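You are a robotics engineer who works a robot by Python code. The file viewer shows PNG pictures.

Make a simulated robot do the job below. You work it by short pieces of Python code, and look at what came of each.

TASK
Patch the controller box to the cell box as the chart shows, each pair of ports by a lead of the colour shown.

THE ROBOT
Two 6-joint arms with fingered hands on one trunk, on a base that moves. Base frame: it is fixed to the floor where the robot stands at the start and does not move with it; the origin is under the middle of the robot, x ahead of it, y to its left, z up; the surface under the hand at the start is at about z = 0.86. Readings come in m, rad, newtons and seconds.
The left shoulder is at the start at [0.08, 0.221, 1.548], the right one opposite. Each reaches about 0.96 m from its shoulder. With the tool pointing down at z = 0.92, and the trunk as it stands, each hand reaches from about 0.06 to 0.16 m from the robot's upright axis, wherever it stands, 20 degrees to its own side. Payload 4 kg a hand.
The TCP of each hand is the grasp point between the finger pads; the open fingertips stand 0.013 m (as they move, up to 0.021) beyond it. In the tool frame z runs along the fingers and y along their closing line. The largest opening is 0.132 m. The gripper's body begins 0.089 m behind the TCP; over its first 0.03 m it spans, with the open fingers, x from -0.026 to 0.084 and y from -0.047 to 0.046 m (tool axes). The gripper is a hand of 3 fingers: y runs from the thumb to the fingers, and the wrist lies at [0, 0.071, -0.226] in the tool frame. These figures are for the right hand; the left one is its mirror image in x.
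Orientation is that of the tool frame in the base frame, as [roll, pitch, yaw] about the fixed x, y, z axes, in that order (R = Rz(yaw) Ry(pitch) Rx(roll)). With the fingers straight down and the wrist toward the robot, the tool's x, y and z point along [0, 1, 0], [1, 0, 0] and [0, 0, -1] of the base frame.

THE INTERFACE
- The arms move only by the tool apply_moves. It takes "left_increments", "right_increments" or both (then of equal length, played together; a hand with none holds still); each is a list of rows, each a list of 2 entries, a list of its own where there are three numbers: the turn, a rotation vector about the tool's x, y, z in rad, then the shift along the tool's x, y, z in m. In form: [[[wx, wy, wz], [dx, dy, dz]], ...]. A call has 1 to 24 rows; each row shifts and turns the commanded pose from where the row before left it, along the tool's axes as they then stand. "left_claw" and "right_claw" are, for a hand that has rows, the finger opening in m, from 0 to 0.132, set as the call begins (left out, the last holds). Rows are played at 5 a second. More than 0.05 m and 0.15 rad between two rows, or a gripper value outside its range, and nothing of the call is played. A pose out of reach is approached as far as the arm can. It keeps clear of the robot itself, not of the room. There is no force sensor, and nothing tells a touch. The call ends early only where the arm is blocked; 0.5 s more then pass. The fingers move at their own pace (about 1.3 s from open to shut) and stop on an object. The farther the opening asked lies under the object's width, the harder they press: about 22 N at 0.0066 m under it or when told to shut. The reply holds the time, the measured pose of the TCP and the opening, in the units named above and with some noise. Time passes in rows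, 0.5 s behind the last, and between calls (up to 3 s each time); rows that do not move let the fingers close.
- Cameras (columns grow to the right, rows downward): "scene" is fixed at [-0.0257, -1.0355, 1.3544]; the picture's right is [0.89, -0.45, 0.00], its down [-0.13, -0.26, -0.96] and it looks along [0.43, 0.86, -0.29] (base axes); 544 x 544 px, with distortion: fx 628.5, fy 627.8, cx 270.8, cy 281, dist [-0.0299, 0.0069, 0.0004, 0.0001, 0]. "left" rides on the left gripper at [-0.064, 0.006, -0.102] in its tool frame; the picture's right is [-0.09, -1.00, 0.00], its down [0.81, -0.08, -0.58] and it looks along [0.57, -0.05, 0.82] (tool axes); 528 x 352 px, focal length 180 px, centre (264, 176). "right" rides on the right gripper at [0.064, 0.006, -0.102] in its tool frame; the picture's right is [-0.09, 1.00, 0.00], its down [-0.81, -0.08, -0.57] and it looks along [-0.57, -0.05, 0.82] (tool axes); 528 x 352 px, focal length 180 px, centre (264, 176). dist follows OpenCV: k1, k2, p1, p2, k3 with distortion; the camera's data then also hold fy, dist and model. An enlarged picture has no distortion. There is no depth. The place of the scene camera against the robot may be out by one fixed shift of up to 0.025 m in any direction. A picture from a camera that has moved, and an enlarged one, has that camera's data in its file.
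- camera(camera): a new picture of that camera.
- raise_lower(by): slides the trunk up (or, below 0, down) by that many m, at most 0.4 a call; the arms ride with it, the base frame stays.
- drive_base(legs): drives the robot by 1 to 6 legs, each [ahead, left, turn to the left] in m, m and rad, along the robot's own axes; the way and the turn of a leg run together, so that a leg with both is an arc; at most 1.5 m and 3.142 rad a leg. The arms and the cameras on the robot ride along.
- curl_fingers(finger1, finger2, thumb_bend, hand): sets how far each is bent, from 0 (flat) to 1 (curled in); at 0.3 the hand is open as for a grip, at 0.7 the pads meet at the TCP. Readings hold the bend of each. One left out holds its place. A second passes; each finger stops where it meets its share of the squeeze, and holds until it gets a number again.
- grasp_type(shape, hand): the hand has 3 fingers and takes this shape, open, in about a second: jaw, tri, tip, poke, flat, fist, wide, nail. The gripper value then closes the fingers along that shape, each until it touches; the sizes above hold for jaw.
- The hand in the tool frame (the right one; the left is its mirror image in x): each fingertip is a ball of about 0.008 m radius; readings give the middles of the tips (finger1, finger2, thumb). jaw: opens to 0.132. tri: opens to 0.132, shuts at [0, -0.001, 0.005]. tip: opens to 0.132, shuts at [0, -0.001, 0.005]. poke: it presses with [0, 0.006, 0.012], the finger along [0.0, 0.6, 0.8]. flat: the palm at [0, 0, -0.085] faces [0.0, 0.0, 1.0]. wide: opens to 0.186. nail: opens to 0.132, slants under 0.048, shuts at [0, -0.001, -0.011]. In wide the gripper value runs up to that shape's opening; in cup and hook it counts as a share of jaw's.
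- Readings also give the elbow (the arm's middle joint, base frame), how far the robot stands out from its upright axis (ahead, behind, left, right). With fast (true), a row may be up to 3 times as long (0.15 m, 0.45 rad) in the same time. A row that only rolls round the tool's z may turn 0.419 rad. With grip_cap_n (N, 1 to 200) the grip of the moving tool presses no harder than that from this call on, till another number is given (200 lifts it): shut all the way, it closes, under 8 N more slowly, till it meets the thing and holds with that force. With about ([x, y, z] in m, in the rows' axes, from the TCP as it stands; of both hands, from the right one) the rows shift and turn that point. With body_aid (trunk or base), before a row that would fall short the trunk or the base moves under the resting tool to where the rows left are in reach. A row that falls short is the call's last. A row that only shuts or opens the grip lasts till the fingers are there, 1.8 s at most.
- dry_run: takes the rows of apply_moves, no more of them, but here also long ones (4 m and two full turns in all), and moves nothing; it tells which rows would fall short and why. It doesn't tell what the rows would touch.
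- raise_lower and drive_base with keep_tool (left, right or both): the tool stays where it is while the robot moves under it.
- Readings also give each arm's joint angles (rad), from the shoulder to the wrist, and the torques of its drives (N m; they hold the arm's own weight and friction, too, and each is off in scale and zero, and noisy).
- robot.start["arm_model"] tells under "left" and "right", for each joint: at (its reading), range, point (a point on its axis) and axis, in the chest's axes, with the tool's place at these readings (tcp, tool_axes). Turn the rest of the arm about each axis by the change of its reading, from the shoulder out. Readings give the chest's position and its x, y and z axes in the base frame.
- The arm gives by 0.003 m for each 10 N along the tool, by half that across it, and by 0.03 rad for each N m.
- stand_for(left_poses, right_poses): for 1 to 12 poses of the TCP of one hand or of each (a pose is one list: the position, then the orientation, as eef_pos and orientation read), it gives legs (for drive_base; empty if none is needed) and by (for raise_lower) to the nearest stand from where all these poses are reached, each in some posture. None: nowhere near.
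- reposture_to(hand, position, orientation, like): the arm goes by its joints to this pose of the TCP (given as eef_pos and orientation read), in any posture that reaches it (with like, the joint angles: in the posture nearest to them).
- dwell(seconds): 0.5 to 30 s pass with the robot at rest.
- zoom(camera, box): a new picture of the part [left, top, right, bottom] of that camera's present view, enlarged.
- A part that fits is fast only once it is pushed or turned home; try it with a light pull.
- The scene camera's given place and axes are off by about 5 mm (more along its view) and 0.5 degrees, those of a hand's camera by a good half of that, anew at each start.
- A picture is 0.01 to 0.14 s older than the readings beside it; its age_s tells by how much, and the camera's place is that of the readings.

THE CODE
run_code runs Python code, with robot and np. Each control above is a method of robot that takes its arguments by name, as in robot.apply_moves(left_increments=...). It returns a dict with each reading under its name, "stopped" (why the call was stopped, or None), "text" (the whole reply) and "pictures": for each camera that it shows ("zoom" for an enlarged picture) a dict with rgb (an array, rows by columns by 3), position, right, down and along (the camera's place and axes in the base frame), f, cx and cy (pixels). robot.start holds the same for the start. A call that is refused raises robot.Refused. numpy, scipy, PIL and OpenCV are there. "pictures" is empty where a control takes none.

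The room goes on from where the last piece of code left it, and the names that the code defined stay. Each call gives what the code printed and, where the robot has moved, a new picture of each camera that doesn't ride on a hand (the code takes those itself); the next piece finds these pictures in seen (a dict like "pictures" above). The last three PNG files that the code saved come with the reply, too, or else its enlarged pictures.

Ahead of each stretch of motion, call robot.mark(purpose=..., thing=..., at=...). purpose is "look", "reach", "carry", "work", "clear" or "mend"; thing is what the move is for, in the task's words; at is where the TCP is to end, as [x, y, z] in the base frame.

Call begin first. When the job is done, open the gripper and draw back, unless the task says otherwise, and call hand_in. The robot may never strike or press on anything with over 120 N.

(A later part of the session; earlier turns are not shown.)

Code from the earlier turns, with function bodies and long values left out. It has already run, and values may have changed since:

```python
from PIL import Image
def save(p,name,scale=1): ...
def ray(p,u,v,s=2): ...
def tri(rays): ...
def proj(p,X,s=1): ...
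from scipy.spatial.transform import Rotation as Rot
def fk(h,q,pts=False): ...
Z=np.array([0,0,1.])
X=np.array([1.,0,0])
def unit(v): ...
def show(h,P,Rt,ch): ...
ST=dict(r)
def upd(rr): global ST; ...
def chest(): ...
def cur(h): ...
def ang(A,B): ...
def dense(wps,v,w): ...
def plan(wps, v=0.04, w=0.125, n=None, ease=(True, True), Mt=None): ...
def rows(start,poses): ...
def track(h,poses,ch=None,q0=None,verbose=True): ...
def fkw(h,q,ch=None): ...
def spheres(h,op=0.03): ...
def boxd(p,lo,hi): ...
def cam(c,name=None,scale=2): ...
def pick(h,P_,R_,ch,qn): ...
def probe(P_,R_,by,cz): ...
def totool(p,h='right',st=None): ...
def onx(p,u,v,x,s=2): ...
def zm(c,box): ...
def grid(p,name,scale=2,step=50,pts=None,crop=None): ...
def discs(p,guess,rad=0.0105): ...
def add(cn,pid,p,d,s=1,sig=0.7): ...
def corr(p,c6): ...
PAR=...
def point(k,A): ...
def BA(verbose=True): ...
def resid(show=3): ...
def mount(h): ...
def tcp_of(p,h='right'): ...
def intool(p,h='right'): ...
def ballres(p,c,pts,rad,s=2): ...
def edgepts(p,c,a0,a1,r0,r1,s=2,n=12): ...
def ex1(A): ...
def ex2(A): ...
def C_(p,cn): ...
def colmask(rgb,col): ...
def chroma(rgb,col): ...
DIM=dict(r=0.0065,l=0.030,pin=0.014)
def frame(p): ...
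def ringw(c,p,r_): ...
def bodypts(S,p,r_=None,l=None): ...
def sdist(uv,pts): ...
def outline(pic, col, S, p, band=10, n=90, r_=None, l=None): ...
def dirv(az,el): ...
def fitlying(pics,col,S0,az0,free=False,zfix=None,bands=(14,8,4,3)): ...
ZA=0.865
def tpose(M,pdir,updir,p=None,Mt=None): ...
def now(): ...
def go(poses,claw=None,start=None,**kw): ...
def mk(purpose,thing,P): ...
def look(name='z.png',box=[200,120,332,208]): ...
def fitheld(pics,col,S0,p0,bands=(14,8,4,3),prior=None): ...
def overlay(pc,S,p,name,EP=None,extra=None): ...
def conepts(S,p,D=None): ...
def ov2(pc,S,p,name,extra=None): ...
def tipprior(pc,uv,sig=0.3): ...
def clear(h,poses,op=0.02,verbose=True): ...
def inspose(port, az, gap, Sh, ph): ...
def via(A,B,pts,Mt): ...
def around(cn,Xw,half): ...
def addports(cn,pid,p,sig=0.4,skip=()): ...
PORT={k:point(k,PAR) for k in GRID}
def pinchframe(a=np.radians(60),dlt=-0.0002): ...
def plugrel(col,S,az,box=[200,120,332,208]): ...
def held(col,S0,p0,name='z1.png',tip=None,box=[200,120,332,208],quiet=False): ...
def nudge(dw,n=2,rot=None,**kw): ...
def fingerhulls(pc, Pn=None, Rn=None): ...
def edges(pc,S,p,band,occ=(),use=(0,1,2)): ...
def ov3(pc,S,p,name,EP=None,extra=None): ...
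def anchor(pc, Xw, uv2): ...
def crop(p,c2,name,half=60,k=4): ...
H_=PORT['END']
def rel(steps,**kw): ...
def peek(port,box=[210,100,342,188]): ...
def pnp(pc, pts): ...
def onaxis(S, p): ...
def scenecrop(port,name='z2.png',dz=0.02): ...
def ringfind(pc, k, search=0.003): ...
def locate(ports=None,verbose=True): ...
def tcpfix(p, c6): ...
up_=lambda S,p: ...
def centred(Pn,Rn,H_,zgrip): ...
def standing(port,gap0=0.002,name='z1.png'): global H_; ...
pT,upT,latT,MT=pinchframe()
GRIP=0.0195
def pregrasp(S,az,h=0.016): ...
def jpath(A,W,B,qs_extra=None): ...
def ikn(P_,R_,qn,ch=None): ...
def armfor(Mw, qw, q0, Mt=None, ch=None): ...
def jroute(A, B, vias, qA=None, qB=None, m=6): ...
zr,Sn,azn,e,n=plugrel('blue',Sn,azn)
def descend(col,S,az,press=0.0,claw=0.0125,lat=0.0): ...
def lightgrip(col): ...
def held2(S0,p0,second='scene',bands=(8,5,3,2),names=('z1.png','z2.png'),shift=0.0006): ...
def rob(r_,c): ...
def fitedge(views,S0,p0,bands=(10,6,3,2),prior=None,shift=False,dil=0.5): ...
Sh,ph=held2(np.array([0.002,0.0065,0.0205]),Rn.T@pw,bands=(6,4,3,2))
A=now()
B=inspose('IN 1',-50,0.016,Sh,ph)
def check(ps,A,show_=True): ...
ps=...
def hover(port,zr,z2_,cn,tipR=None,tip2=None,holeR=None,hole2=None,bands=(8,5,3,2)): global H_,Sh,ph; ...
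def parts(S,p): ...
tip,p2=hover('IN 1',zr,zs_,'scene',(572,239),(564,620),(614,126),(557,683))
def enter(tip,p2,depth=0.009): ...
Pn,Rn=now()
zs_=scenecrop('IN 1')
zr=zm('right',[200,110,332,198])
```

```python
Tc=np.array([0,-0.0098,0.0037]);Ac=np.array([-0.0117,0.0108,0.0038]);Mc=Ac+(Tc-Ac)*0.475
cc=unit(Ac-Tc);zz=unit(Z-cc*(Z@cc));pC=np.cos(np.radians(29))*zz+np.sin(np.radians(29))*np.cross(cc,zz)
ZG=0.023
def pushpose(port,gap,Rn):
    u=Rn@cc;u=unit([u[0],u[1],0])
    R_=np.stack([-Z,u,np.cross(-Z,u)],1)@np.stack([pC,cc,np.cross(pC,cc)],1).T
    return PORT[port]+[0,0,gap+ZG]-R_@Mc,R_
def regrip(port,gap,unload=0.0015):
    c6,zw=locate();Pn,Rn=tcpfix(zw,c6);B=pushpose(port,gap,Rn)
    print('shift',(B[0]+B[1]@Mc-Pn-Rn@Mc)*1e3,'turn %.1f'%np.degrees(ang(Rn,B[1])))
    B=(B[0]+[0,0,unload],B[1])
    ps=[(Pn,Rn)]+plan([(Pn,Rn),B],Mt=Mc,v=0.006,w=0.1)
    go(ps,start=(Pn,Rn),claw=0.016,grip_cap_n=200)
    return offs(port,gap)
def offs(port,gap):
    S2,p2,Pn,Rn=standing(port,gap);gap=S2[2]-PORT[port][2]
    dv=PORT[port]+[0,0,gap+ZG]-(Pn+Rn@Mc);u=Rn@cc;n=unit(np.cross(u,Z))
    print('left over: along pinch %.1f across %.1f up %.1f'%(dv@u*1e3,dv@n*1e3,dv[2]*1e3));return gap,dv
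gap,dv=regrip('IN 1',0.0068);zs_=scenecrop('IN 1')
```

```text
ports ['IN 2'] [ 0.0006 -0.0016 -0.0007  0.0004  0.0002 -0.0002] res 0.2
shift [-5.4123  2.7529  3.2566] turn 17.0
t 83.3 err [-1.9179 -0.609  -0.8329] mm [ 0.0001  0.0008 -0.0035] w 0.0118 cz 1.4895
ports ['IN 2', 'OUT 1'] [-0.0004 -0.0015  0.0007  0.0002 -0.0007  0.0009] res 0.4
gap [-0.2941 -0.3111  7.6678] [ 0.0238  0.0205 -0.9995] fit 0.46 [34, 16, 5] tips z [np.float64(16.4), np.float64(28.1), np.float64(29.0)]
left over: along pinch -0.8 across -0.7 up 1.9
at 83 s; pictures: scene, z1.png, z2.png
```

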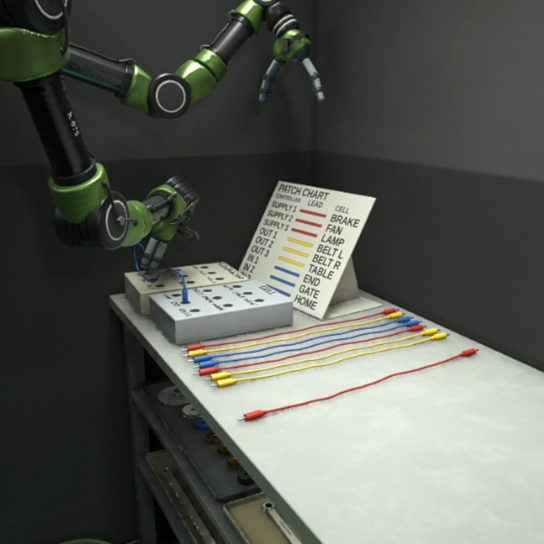

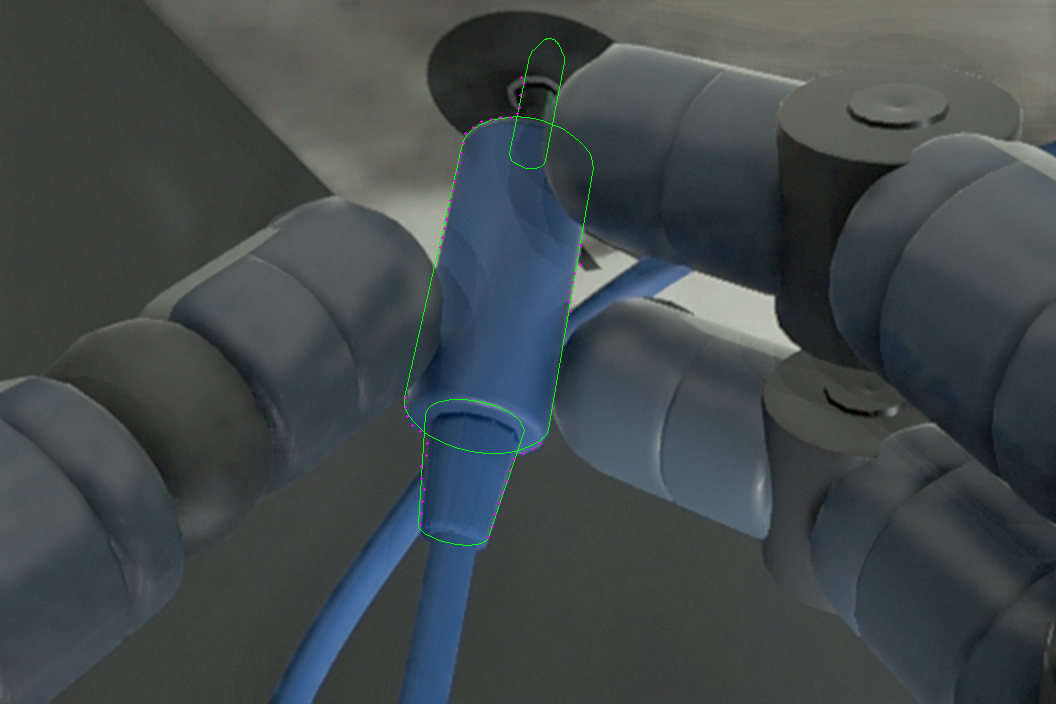

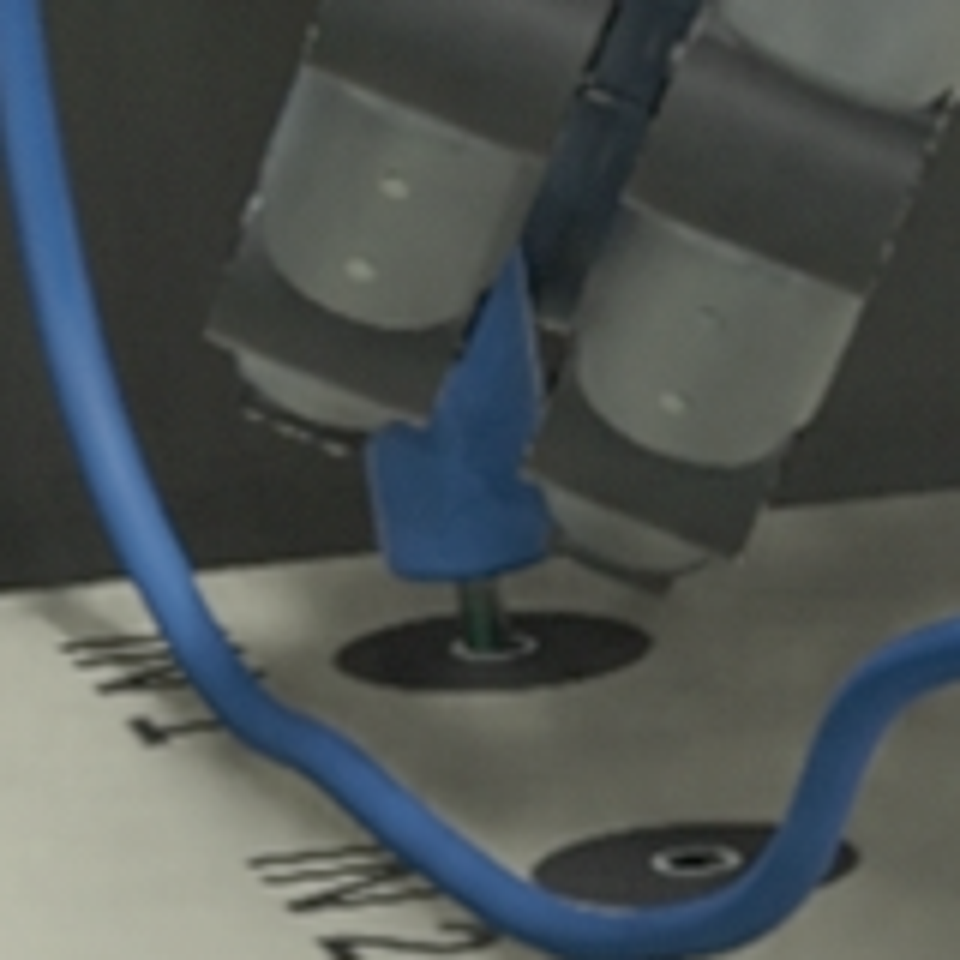

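```python
print(ST['right_fingertips'],ST['right_bend'],ST['right_joint torques'])
def push(port,gap,dv,extra=0.0058):
    Pn,Rn=now();mk('work','plug into '+port,Pn+[0,0,-gap])
    r=upd(robot.curl_fingers(finger1=0.715,finger2=0.77,thumb_bend=0.74,hand='right'));print(r['right_fingertips'],r['right_bend'],r['right_joint torques'])
    D=gap+extra;n=int(np.ceil(D/0.0033));rel([[dv[0]/n,dv[1]/n,-D/n]]*n)
    return standing(port,0.0)
push('IN 1',0.0065,dv);zs_=scenecrop('IN 1')
```

```text
[[0.0117, 0.0148, 0.0055], [-0.0112, 0.0136, 0.0036], [0.0007, -0.0111, 0.0034]] [0.66, 0.67, 0.68] [0.9, 13.66, -1.25, 8.0, 0.46, 0.38, 0.22]
[[0.0124, 0.006, 0.0038], [-0.0117, 0.0105, 0.0041], [0.0, -0.0085, 0.0042]] [0.71, 0.69, 0.71] [0.64, 13.24, -1.29, 7.77, 0.67, 0.27, 0.24]
t 85.5 None moved [ 1.7865 -0.2357 -5.6958] asked [  1.1176  -0.1329 -12.3   ] [[0.0124, 0.006, 0.0038], [-0.0117, 0.0094, 0.0027], [0.0, -0.0085, 0.0042]] [0.71, 0.7, 0.71] [-0.21, 6.97, -1.44, 1.92, -0.81, -0.14, -0.34]
ports ['IN 2', 'OUT 1'] [ 0.0002 -0.0014  0.0003  0.0002 -0.0004  0.0008] res 0.4
gap [0.1174 0.128  2.8218] [-0.0115 -0.0127 -0.9999] fit 0.28 [4, 16, 0] tips z [np.float64(14.1), np.float64(24.6), np.float64(22.7)]
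at 85 s; pictures: scene, z1.png, z2.png
```

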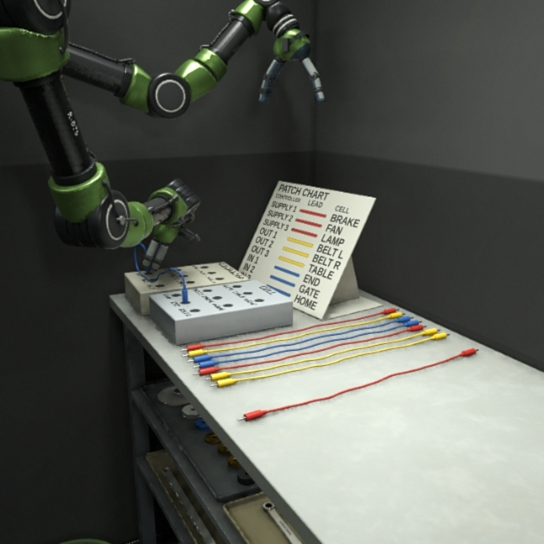

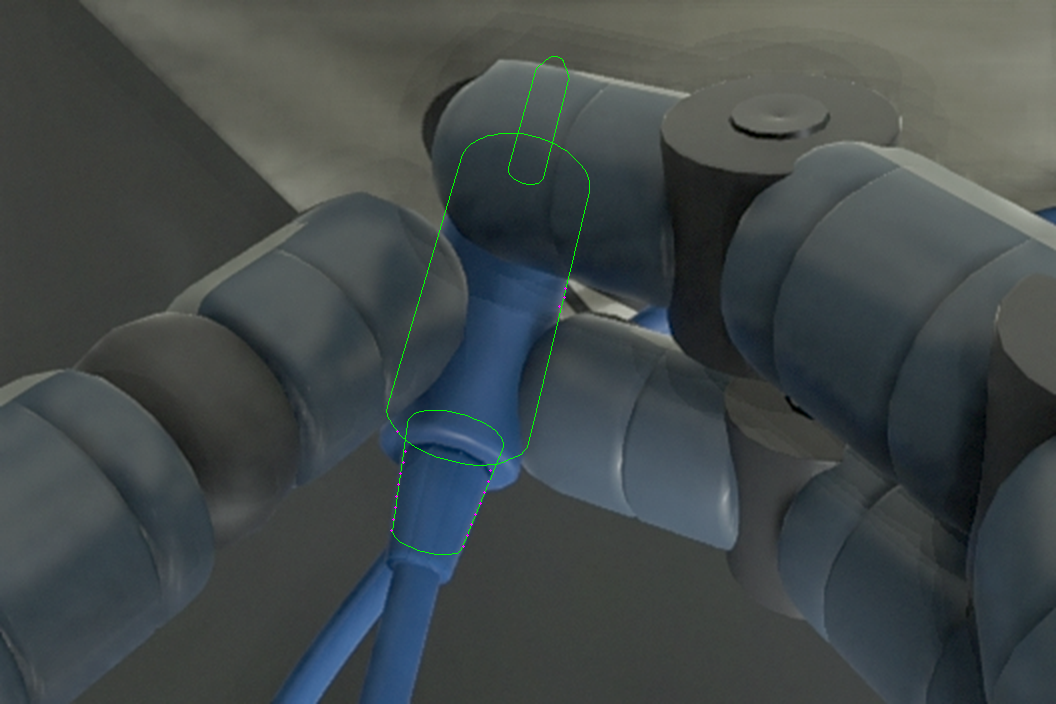

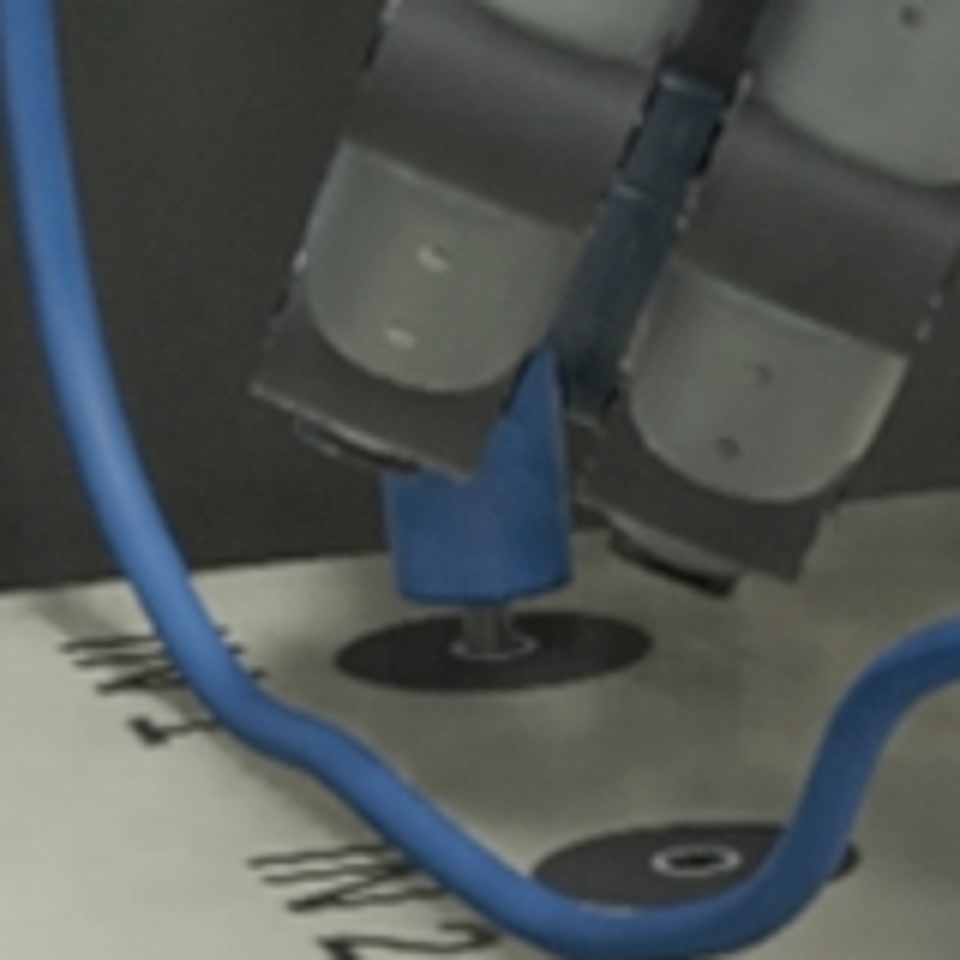

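```python
def force(t1,t0,q=None):
    q=np.array(q if q is not None else ST['right_joint angles']);p,R_,P,Ax=fk('right',q,True);idx=[0,1,3,4,5,6]
    J=np.array([np.cross(Ax[i],p+R_@Mc-P[i]) for i in idx]);dt=(np.array(t1)-np.array(t0))[idx];w=1/np.array([0.5,0.7,0.5,0.15,0.15,0.1])
    F=np.linalg.lstsq(J*w[:,None],dt*w,rcond=None)[0];return F   # force the hand puts on the world
print(force(ST['right_joint torques'],[1.2,14.3,-1.2,7.9,0.55,0.42,0.18]))
q1=[-0.21,0.1,0,1.89,1.17,-1.7,2.49];t0=[1.5,9.7,-1.3,7.05,0.7,0.42,0.14]
for t in([1.71,8.68,-1.23,6.48,0.46,0.42,0.03],[0.69,5.85,-1.27,4.87,-0.38,-0.12,-0.16],[-0.56,4.93,-1.25,3.88,-0.44,0.25,-0.23],[1.53,8.03,-1.28,6.93,0.62,-0.19,0.27],[1.86,4.95,-1.33,4.11,-0.65,-0.49,-0.21],[0.66,7.92,-1.23,7.39,0.86,-0.41,0.45],[0.88,10.47,-1.08,8.04,1.38,-0.06,0.59]): print(force(t,t0,q1))
```

```text
[ -0.3188   4.251  -15.0535]
[ 0.1497  0.2596 -1.9262]
[-1.5168  1.0824 -8.5665]
[ -1.7616   5.0447 -11.8436]
[-2.1406 -1.5276 -0.7104]
[-1.7285 -1.2233 -9.4385]
[-3.7356 -1.1338  0.0654]
[-2.7288 -1.1312  4.0335]
at 85 s; pictures: none, as the robot has not moved
```

```python
import inspect
for k in ['MT','pT','upT','latT','Mc','pC','cc','ZG','GRIP','Sh','ph','DIM','PORT']: print(k,globals()[k])
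print({k:v for k,v in ST.items() if k not in('text','pictures')})
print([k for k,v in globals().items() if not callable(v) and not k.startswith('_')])
scenecrop('IN 1')
```

```text
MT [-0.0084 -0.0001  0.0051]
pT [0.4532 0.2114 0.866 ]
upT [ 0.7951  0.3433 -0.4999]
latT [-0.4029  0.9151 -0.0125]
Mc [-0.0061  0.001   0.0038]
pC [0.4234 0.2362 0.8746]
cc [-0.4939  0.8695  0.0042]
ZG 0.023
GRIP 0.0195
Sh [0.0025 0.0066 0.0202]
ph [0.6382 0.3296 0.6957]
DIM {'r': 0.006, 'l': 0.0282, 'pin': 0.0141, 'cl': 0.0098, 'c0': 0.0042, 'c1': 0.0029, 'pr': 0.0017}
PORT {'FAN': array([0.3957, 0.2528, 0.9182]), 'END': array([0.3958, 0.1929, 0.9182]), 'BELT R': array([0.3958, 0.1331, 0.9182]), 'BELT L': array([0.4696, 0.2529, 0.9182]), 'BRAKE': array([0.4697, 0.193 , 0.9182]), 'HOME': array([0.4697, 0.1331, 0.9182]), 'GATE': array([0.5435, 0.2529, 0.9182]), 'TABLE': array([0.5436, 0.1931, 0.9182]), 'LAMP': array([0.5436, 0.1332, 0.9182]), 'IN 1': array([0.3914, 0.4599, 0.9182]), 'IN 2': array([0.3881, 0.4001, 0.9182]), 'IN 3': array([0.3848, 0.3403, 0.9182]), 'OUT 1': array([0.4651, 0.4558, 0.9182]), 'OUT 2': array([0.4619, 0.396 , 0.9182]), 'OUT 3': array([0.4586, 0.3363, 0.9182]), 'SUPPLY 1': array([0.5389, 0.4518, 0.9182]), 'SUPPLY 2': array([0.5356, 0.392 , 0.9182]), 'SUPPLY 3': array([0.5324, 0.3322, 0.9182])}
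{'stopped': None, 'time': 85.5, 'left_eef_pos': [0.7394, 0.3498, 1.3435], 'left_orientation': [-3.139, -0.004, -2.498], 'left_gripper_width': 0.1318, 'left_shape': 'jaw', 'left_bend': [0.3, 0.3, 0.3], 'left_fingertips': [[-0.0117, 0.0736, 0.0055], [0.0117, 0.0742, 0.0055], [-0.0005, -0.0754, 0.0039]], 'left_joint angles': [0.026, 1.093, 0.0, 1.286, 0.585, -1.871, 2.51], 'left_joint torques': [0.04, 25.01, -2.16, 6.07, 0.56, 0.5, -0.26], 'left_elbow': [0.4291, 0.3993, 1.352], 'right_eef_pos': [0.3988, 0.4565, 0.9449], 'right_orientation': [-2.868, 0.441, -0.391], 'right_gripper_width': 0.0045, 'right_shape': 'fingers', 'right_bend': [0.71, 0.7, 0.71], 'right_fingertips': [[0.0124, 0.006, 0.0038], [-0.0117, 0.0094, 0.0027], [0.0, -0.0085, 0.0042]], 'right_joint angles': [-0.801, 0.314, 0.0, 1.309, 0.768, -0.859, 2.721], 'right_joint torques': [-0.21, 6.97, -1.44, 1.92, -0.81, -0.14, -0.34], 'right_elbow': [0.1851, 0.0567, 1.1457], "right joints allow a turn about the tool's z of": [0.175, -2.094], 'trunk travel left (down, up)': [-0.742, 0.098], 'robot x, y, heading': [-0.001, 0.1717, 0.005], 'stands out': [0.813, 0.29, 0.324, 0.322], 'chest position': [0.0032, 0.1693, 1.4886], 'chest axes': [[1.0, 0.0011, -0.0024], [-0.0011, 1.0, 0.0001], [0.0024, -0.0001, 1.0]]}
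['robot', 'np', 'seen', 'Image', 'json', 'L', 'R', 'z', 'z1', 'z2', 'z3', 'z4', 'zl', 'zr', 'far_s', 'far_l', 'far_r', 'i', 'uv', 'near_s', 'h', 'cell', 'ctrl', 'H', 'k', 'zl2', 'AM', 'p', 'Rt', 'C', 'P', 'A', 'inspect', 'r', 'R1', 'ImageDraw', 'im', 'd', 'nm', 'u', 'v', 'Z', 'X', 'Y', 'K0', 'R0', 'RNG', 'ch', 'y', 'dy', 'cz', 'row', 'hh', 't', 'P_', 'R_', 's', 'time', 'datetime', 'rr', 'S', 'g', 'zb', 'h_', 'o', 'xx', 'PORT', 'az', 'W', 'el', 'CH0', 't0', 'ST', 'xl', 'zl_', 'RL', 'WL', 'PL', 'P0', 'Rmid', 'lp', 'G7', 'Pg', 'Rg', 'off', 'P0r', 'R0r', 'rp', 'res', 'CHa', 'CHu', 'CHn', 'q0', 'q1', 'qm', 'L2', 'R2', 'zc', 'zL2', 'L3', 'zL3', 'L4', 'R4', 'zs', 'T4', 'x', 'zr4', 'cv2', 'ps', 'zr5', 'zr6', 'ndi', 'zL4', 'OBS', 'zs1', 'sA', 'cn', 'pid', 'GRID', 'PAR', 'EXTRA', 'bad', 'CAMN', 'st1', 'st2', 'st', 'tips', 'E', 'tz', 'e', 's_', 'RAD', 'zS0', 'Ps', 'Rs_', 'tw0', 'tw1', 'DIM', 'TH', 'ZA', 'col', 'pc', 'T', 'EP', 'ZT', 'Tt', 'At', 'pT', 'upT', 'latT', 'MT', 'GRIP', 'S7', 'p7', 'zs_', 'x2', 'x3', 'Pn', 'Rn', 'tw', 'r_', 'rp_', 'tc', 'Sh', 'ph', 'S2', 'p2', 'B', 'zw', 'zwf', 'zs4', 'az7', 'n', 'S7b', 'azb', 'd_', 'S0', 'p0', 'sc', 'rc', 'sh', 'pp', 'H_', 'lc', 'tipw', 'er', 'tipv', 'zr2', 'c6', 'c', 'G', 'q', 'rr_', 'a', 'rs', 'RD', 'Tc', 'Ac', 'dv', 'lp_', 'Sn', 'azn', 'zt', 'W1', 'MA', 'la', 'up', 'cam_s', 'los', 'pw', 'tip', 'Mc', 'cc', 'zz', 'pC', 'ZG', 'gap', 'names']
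at 85 s; pictures: z2.png
```

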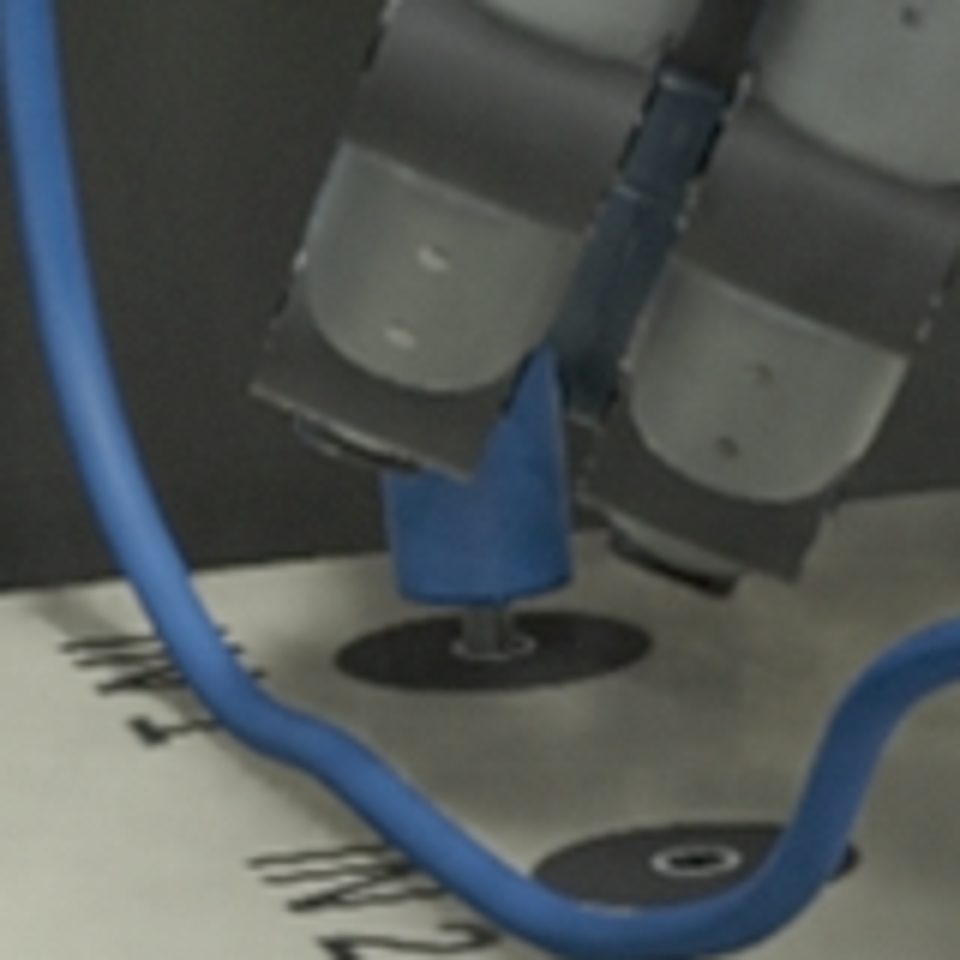

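```python
t0=ST['right_joint torques'];Pn,Rn=now()
mk('work','blue plug into IN 1',Pn+[0,0,-0.0047])
rel([[0,-0.001,-0.001],[0,-0.0005,-0.0025]])
print(force(ST['right_joint torques'],t0))
standing('IN 1',0.002);scenecrop('IN 1');
```

```text
t 86.1 None moved [ 1.0375  0.1942 -4.671 ] asked [ 0.  -1.5 -3.5] [[0.0124, 0.006, 0.0038], [-0.0117, 0.0094, 0.0027], [0.0, -0.0085, 0.0042]] [0.71, 0.7, 0.71] [0.74, 7.3, -1.21, 3.54, -0.56, -0.21, -0.24]
[-0.2334 -3.0805  4.2185]
ports ['IN 2', 'OUT 1'] [ 0.0013 -0.0009  0.0003  0.0001  0.0002  0.0003] res 0.2
gap [0.0298 0.0625 0.7642] [-0.0061 -0.008  -0.9999] fit 0.31 [9, 16, 0] tips z [np.float64(9.6), np.float64(20.1), np.float64(18.1)]
at 86 s; pictures: scene, z1.png, z2.png
```

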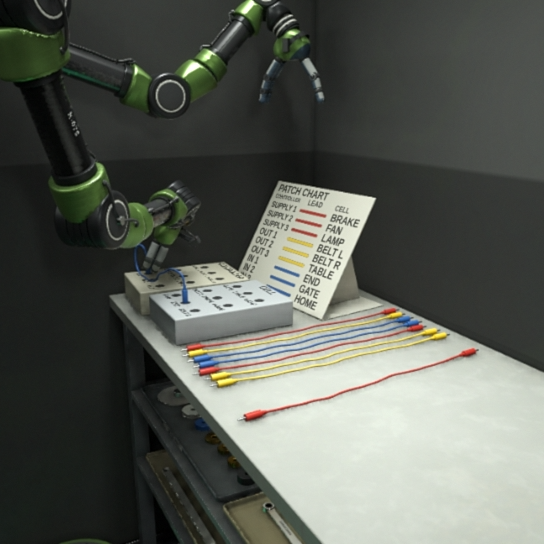

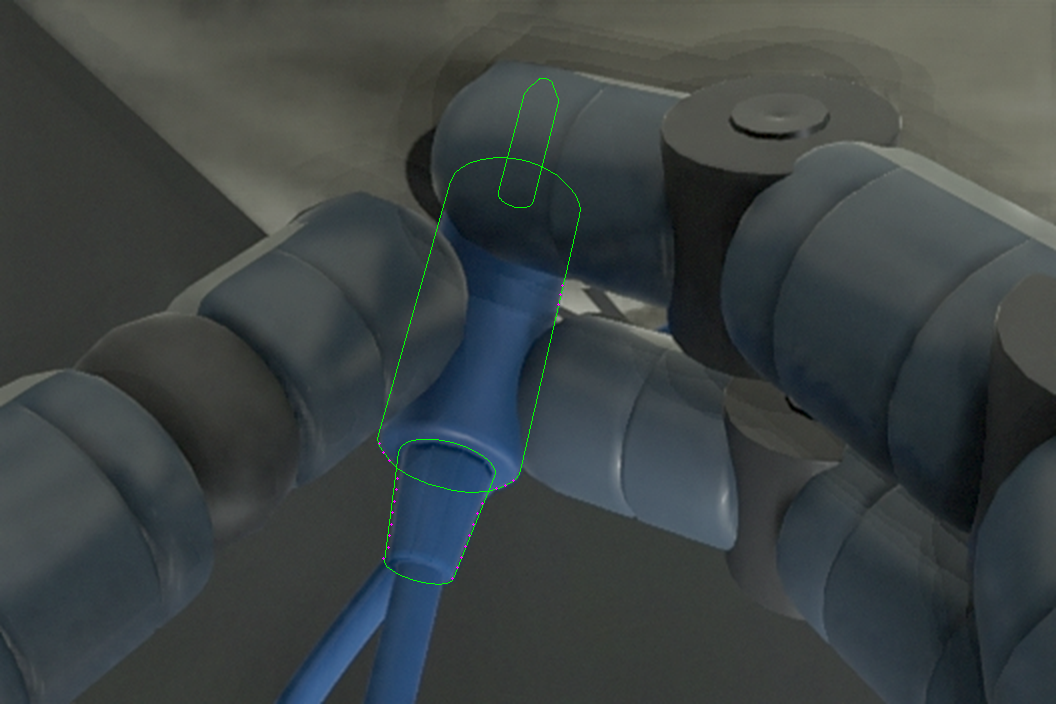

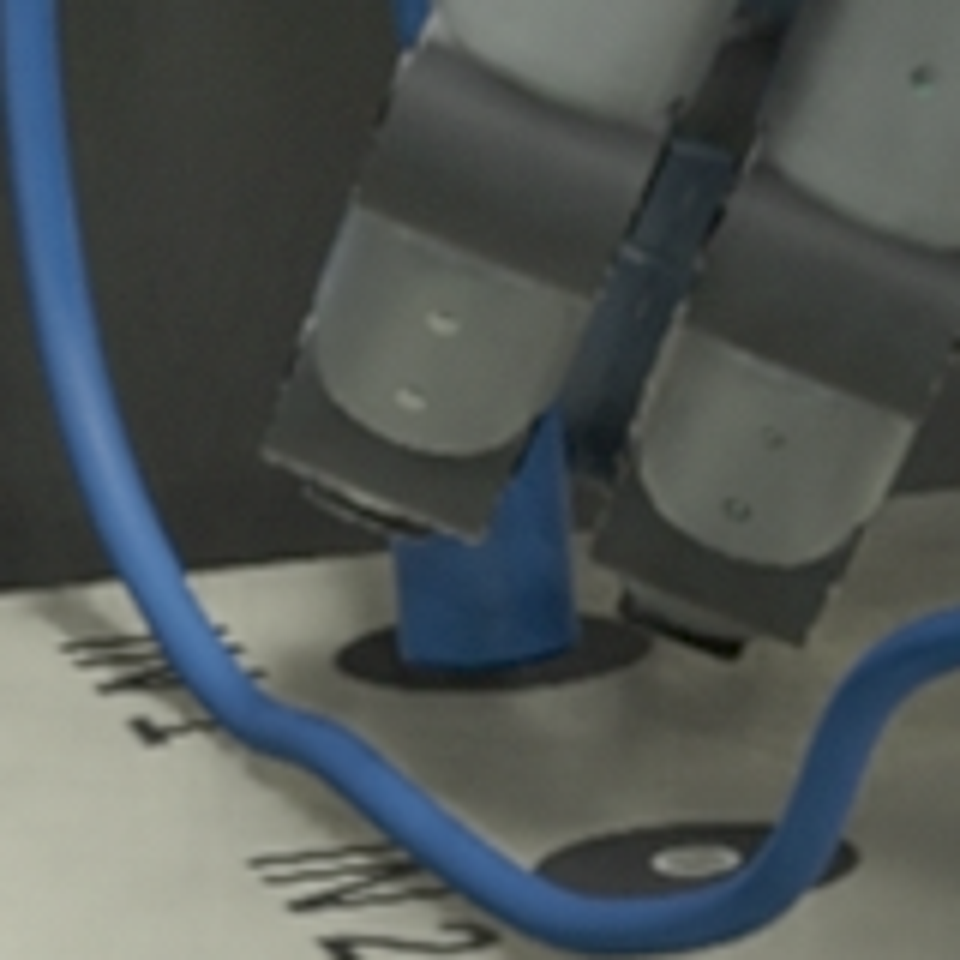

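```python
t1=ST['right_joint torques'];Pn,Rn=now()
mk('work','light pull on the blue plug in IN 1',Pn)
rel([[0,0,0.005],[0,0,0.005]])
print(force(ST['right_joint torques'],t1))
standing('IN 1',0.001,name=None);scenecrop('IN 1');
```

```text
t 86.9 None moved [-0.8682 -1.5485  0.918 ] asked [ 0.  0. 10.] [[0.0124, 0.006, 0.0038], [-0.0117, 0.0094, 0.0027], [0.0, -0.0085, 0.0042]] [0.71, 0.7, 0.7] [-0.7, 14.15, -1.29, 8.83, 1.22, 0.03, 0.52]
[-2.5503 -0.8475 13.0104]
ports ['IN 2', 'OUT 1'] [ 0.0003 -0.0003  0.0002  0.     -0.0001  0.0003] res 0.1
gap [-0.1152 -0.1085  0.7466] [ 0.0115  0.0113 -0.9999] fit 0.36 [6, 16, 0] tips z [np.float64(11.5), np.float64(21.8), np.float64(19.8)]
at 87 s; pictures: scene, z2.png
```

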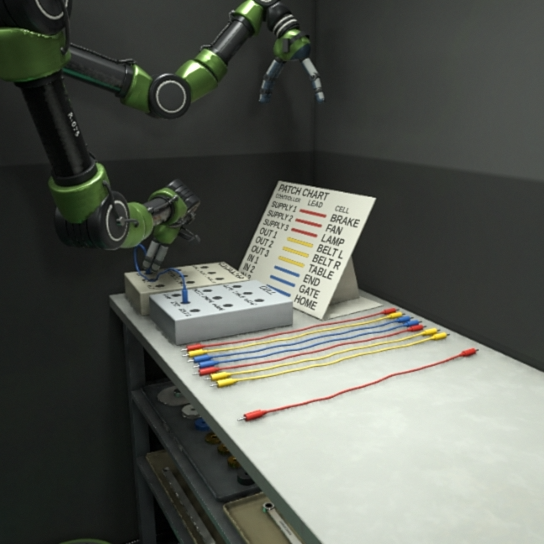

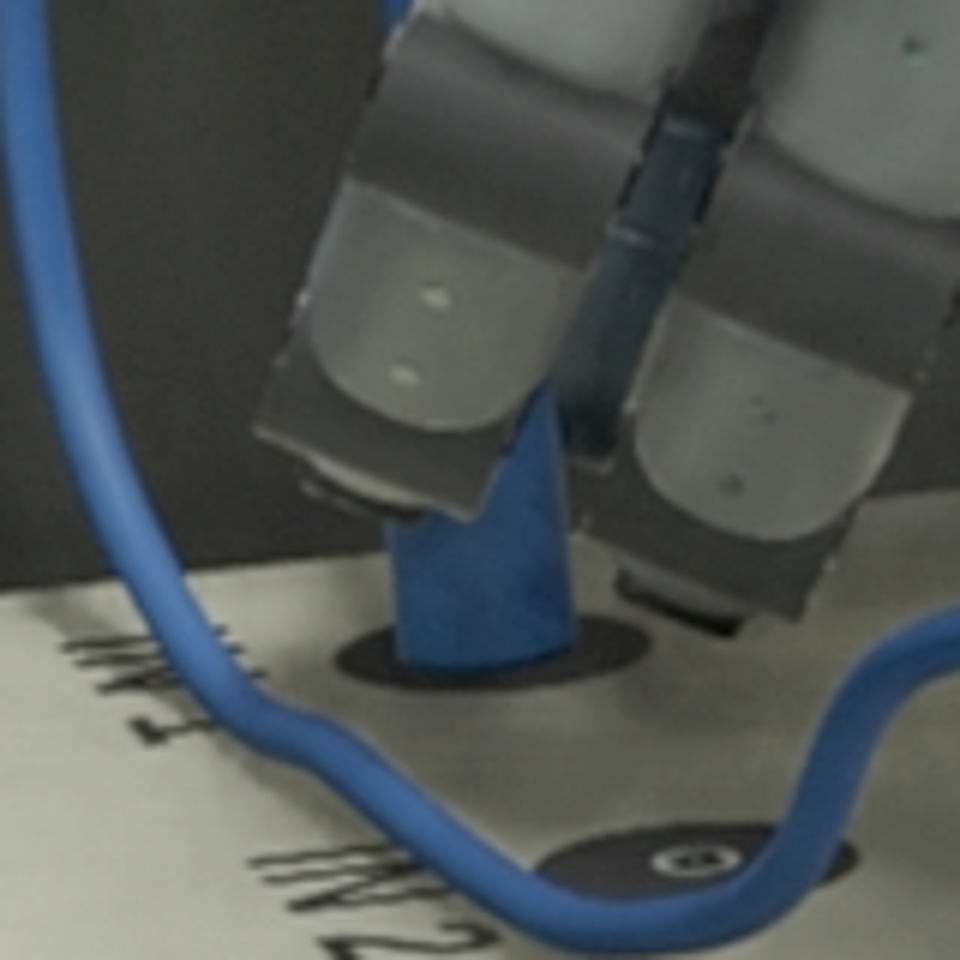

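```python
zL=robot.camera(camera='left')['pictures']['left'];Image.fromarray(zL['rgb']).resize((1056,704),Image.BICUBIC).save('z1.png')
zs=zm('scene',[110,230,330,450]);Image.fromarray(zs['rgb']).resize((1088,1088),Image.BICUBIC).save('z2.png')
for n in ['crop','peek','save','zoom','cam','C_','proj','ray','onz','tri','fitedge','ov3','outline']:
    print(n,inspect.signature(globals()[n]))
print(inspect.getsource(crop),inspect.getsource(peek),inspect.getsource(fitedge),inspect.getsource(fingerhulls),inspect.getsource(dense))
```

```text
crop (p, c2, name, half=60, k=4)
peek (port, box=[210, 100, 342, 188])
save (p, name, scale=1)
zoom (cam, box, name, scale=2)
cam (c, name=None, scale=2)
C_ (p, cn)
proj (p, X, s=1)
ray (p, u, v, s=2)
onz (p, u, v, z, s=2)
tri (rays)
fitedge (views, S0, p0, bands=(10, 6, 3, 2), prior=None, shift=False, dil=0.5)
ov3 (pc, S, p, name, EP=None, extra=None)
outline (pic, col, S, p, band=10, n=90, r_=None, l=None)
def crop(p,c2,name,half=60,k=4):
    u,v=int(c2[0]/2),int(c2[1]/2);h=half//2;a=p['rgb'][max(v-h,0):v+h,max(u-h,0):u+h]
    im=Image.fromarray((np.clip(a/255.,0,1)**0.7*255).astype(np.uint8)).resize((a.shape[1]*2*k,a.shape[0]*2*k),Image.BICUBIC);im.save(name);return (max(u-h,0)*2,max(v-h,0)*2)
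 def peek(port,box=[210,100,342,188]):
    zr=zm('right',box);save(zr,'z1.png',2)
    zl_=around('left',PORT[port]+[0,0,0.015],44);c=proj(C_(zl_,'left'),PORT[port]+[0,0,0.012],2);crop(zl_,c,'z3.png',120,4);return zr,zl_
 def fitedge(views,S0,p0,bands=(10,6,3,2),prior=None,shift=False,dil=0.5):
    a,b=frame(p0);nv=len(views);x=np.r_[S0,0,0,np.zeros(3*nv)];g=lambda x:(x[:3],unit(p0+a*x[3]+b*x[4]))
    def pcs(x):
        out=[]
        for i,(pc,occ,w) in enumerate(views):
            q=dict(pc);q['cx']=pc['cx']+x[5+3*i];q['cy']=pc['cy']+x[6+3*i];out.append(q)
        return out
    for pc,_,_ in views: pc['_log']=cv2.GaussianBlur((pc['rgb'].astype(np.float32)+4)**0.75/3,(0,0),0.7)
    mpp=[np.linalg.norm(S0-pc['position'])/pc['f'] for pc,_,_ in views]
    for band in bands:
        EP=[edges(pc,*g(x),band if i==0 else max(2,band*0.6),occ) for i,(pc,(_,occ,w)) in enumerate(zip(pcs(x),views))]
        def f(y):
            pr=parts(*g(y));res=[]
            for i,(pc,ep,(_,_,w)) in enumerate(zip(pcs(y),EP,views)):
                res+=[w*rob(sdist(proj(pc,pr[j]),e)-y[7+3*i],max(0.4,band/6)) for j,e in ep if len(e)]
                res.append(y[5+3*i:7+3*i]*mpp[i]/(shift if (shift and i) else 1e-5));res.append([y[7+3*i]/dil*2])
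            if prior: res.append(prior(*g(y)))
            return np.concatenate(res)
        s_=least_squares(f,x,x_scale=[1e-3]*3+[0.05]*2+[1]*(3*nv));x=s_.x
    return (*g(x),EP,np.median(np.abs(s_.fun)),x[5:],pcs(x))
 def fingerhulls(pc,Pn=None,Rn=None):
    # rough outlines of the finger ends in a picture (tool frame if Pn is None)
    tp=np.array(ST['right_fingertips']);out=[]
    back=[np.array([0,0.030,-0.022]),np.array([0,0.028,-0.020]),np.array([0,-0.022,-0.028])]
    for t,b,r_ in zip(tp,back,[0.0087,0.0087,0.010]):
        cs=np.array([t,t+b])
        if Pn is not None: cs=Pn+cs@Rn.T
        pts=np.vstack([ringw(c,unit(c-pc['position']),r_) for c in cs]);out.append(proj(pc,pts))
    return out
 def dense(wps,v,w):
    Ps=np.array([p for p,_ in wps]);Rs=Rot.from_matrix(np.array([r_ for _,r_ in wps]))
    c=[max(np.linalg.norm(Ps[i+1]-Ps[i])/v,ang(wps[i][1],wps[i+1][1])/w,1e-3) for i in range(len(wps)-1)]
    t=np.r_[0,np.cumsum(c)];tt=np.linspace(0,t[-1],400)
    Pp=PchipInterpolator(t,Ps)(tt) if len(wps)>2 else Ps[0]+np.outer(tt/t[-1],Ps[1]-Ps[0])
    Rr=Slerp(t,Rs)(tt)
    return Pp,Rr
at 87 s; pictures: z1.png, z2.png
```

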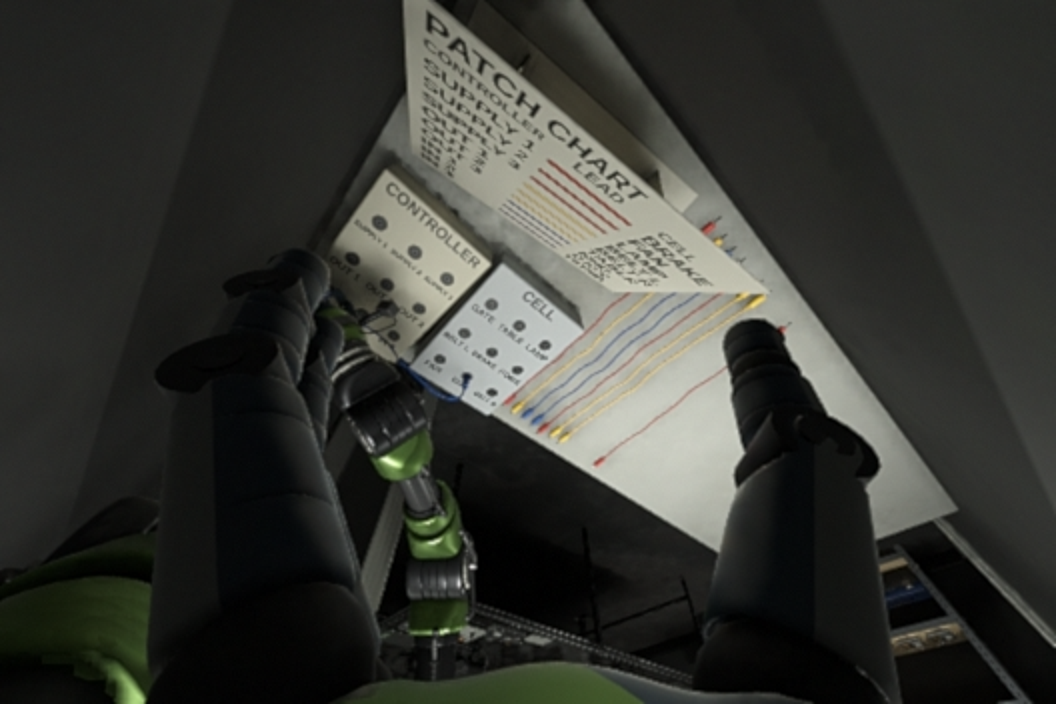

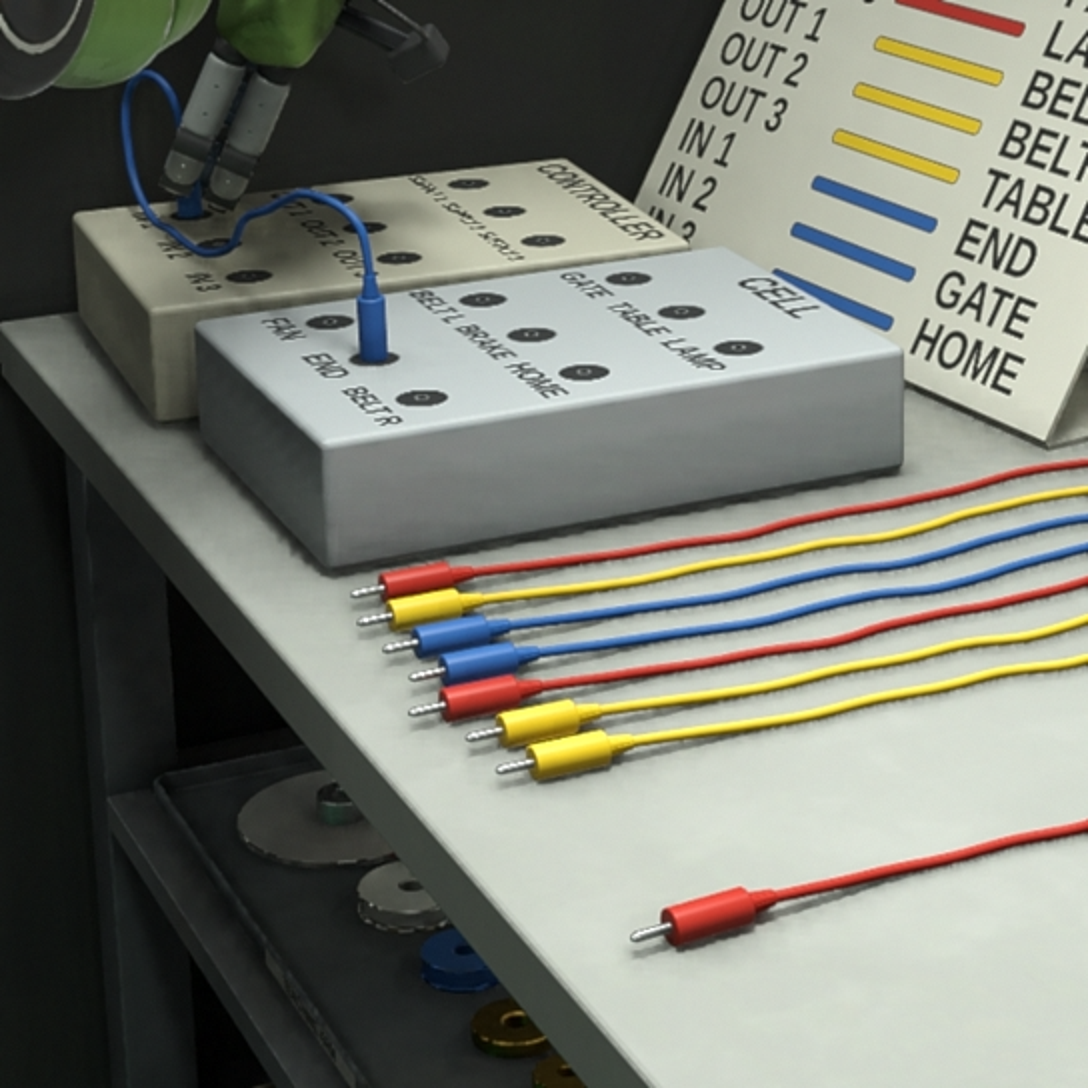

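```python
LE={}
for i in [0,1,2,3,4,5,6,8]:
    F,N=point(('F',i),PAR),point(('N',i),PAR);LE[i]=(F,N)
ch=lambda z:(0.0032,0.1693,z,0.005)
Sh0=MT+GRIP*pT
for i in [0,2,4,6,8]:
    N=LE[i][1].copy();N[2]=ZA;S=N+[0.0141,0,0]
    for z in(1.42,1.47,1.52,1.58):
        print('near',i,z,show('right',*tpose(S+[GRIP,0,0],-X,Z),ch(z)))
for i in [0,2,4,6,8]:
    F=LE[i][0].copy();F[2]=ZA;S=F-[0.0141,0,0]
    for z in(1.37,1.40,1.43):
        print('far',i,z,show('right',*tpose(S-[GRIP,0,0],X,Z),ch(z)))
```

```text
near 0 1.42 [-0.36  0.37  1.09 -0.5  -2.26 -2.14] m=-0.25 | [-0.36  0.37  1.09  2.64  2.26  1.  ] m=-0.25
near 0 1.47 [-0.36  0.43  0.84 -0.45 -2.09 -2.04] m=-0.08 | [-0.36  0.43  0.84  2.7   2.09  1.1 ] m=-0.08
near 0 1.52 [-0.36  0.63  0.33 -0.39 -1.8  -1.9 ] m=0.21 | [-0.36  0.63  0.33  2.75  1.8   1.24] m=0.11
near 0 1.58 far
near 2 1.42 [-0.25  0.29  1.2  -0.6  -2.23 -2.28] m=-0.23 | [-0.25  0.29  1.2   2.54  2.23  0.86] m=-0.23
near 2 1.47 [-0.25  0.34  0.99 -0.54 -2.09 -2.17] m=-0.08 | [-0.25  0.34  0.99  2.6   2.09  0.97] m=-0.08
near 2 1.52 [-0.25  0.44  0.66 -0.49 -1.89 -2.05] m=0.11 | [-0.25  0.44  0.66  2.65  1.89  1.09] m=0.11
near 2 1.58 far
near 4 1.42 [-0.14  0.23  1.3  -0.69 -2.18 -2.42] m=-0.18 | [-0.14  0.23  1.3   2.45  2.18  0.72] m=-0.18
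near 4 1.47 [-0.14  0.26  1.1  -0.63 -2.05 -2.3 ] m=-0.05 | [-0.14  0.26  1.1   2.51  2.05  0.84] m=-0.05
near 4 1.52 [-0.14  0.34  0.82 -0.58 -1.89 -2.18] m=0.11 | [-0.14  0.34  0.82  2.56  1.89  0.96] m=0.11
near 4 1.58 far
near 6 1.42 [-0.01  0.24  1.27 -0.76 -2.09 -2.53] m=-0.09 | [-0.01  0.24  1.27  2.39  2.09  0.61] m=-0.09
near 6 1.47 [-0.01  0.28  1.07 -0.7  -1.97 -2.4 ] m=0.04 | [-0.01  0.28  1.07  2.44  1.97  0.74] m=0.04
near 6 1.52 [-0.01  0.37  0.78 -0.66 -1.81 -2.27] m=0.20 | [-0.01  0.37  0.78  2.48  1.81  0.87] m=0.20
near 6 1.58 far
near 8 1.42 [ 0.27  0.27  1.23 -0.85 -1.89 -2.73] m=0.12 | [0.27 0.27 1.23 2.29 1.89 0.42] m=0.12
near 8 1.47 [ 0.27  0.32  1.02 -0.82 -1.77 -2.6 ] m=0.24 | [0.27 0.32 1.02 2.32 1.77 0.55] m=0.24
near 8 1.52 [ 0.27  0.41  0.71 -0.8  -1.62 -2.44] m=0.38 | [0.27 0.41 0.71 2.34 1.62 0.7 ] m=0.38
near 8 1.58 far
far 0 1.37 [-0.09  0.62  0.83  0.8  -0.87  0.54] m=0.79 | [-0.09  0.62  0.83 -2.34  0.87 -2.6 ] m=0.40
far 0 1.4 [-0.09  0.67  0.66  0.89 -0.78  0.41] m=0.62 | [-0.09  0.67  0.66 -2.25  0.78 -2.73] m=0.27
far 0 1.43 [-0.09  0.81  0.29  1.11 -0.66  0.12] m=0.26 | [-0.09  0.81  0.29 -2.04  0.66 -3.02] m=-0.02
far 2 1.37 [ 0.01  0.58  0.9   0.83 -0.96  0.47] m=0.86 | [ 0.01  0.58  0.9  -2.31  0.96 -2.67] m=0.34
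far 2 1.4 [ 0.01  0.62  0.74  0.9  -0.88  0.36] m=0.71 | [ 0.01  0.62  0.74 -2.24  0.88 -2.78] m=0.22
far 2 1.43 [ 0.01  0.69  0.51  1.01 -0.79  0.19] m=0.48 | [ 0.01  0.69  0.51 -2.13  0.79 -2.95] m=0.05
far 4 1.37 [ 0.11  0.55  0.95  0.85 -1.05  0.41] m=0.91 | [ 0.11  0.55  0.95 -2.29  1.05 -2.73] m=0.27
far 4 1.4 [ 0.11  0.58  0.81  0.91 -0.98  0.31] m=0.77 | [ 0.11  0.58  0.81 -2.23  0.98 -2.83] m=0.17
far 4 1.43 [ 0.11  0.64  0.61  0.99 -0.9   0.17] m=0.57 | [ 0.11  0.64  0.61 -2.15  0.9  -2.97] m=0.03
far 6 1.37 [ 0.21  0.64  0.8   0.91 -1.09  0.29] m=0.76 | [ 0.21  0.64  0.8  -2.24  1.09 -2.85] m=0.15
far 6 1.4 [ 0.21  0.69  0.61  0.97 -1.01  0.16] m=0.58 | [ 0.21  0.69  0.61 -2.17  1.01 -2.98] m=0.02
far 6 1.43 far
far 8 1.37 [ 0.36  0.73  0.62  0.95 -1.16  0.12] m=0.59 | [ 0.36  0.73  0.62 -2.19  1.16 -3.02] m=-0.02
far 8 1.4 far
far 8 1.43 far
at 87 s; pictures: none, as the robot has not moved
```

```python
print('lead7',point(('N',7),PAR),point(('F',7),PAR),Sn,np.degrees(azn))
F=LE[6][0];S0=np.array([F[0]-0.0141,F[1],ZA])
zs_=around('scene',S0,45.5);sc=C_(zs_,'scene');x,EP,e=fitlying([sc],'yellow',S0,0.0);print(x,e,len(EP[0]))
ov3(sc,np.array([x[0],x[1],ZA]),dirv(x[2],0),'z1.png')
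S6=np.array([x[0],x[1],ZA]);az6=x[2]
A=now();B=pregrasp(S6,az6);DZ=0.10;B=(B[0]+[0,0,DZ],B[1]);print(show('right',*B,chest()))
W1=(A[0]-0.045*A[1][:,2]+[0,0,0.005],A[1])
wp=jroute(W1,B,[((0.49,0.36,1.05),0.15),((0.60,0.08,1.06),0.55),((0.75,-0.08,1.01),0.9)])
ps=[A,A]+plan([A]+wp,v=0.04,w=0.125,Mt=MT);check(ps,A)
```

```text
lead7 [ 0.3434 -0.1698  0.8645] [ 0.881  -0.1635  0.8645] [ 0.3593 -0.198   0.8643] -112.15429294081743
[ 0.8552 -0.1091  0.0124  0.865   0.006   0.0282] 0.5642057637236064 72
[ 0.22  0.63  0.81  0.91 -1.1   0.27] m=0.77 | [ 0.22  0.63  0.81 -2.23  1.1  -2.87] m=0.13
right 25 rows; far: [] min margin 0.23 max step 0.21 end q [ 0.22  0.63  0.    0.81  0.91 -1.1   0.27]
right clear {'table': (0.058, 0, 0), 'back': (0.049, 24, 0), 'left': (0.034, 1, 2), 'cell': (0.111, 1, 8), 'ctrl': (-0.002, 0, 0), 'chart': (0.124, 18, 2)}
every row is in reach
at 87 s; pictures: scene, z1.png
```

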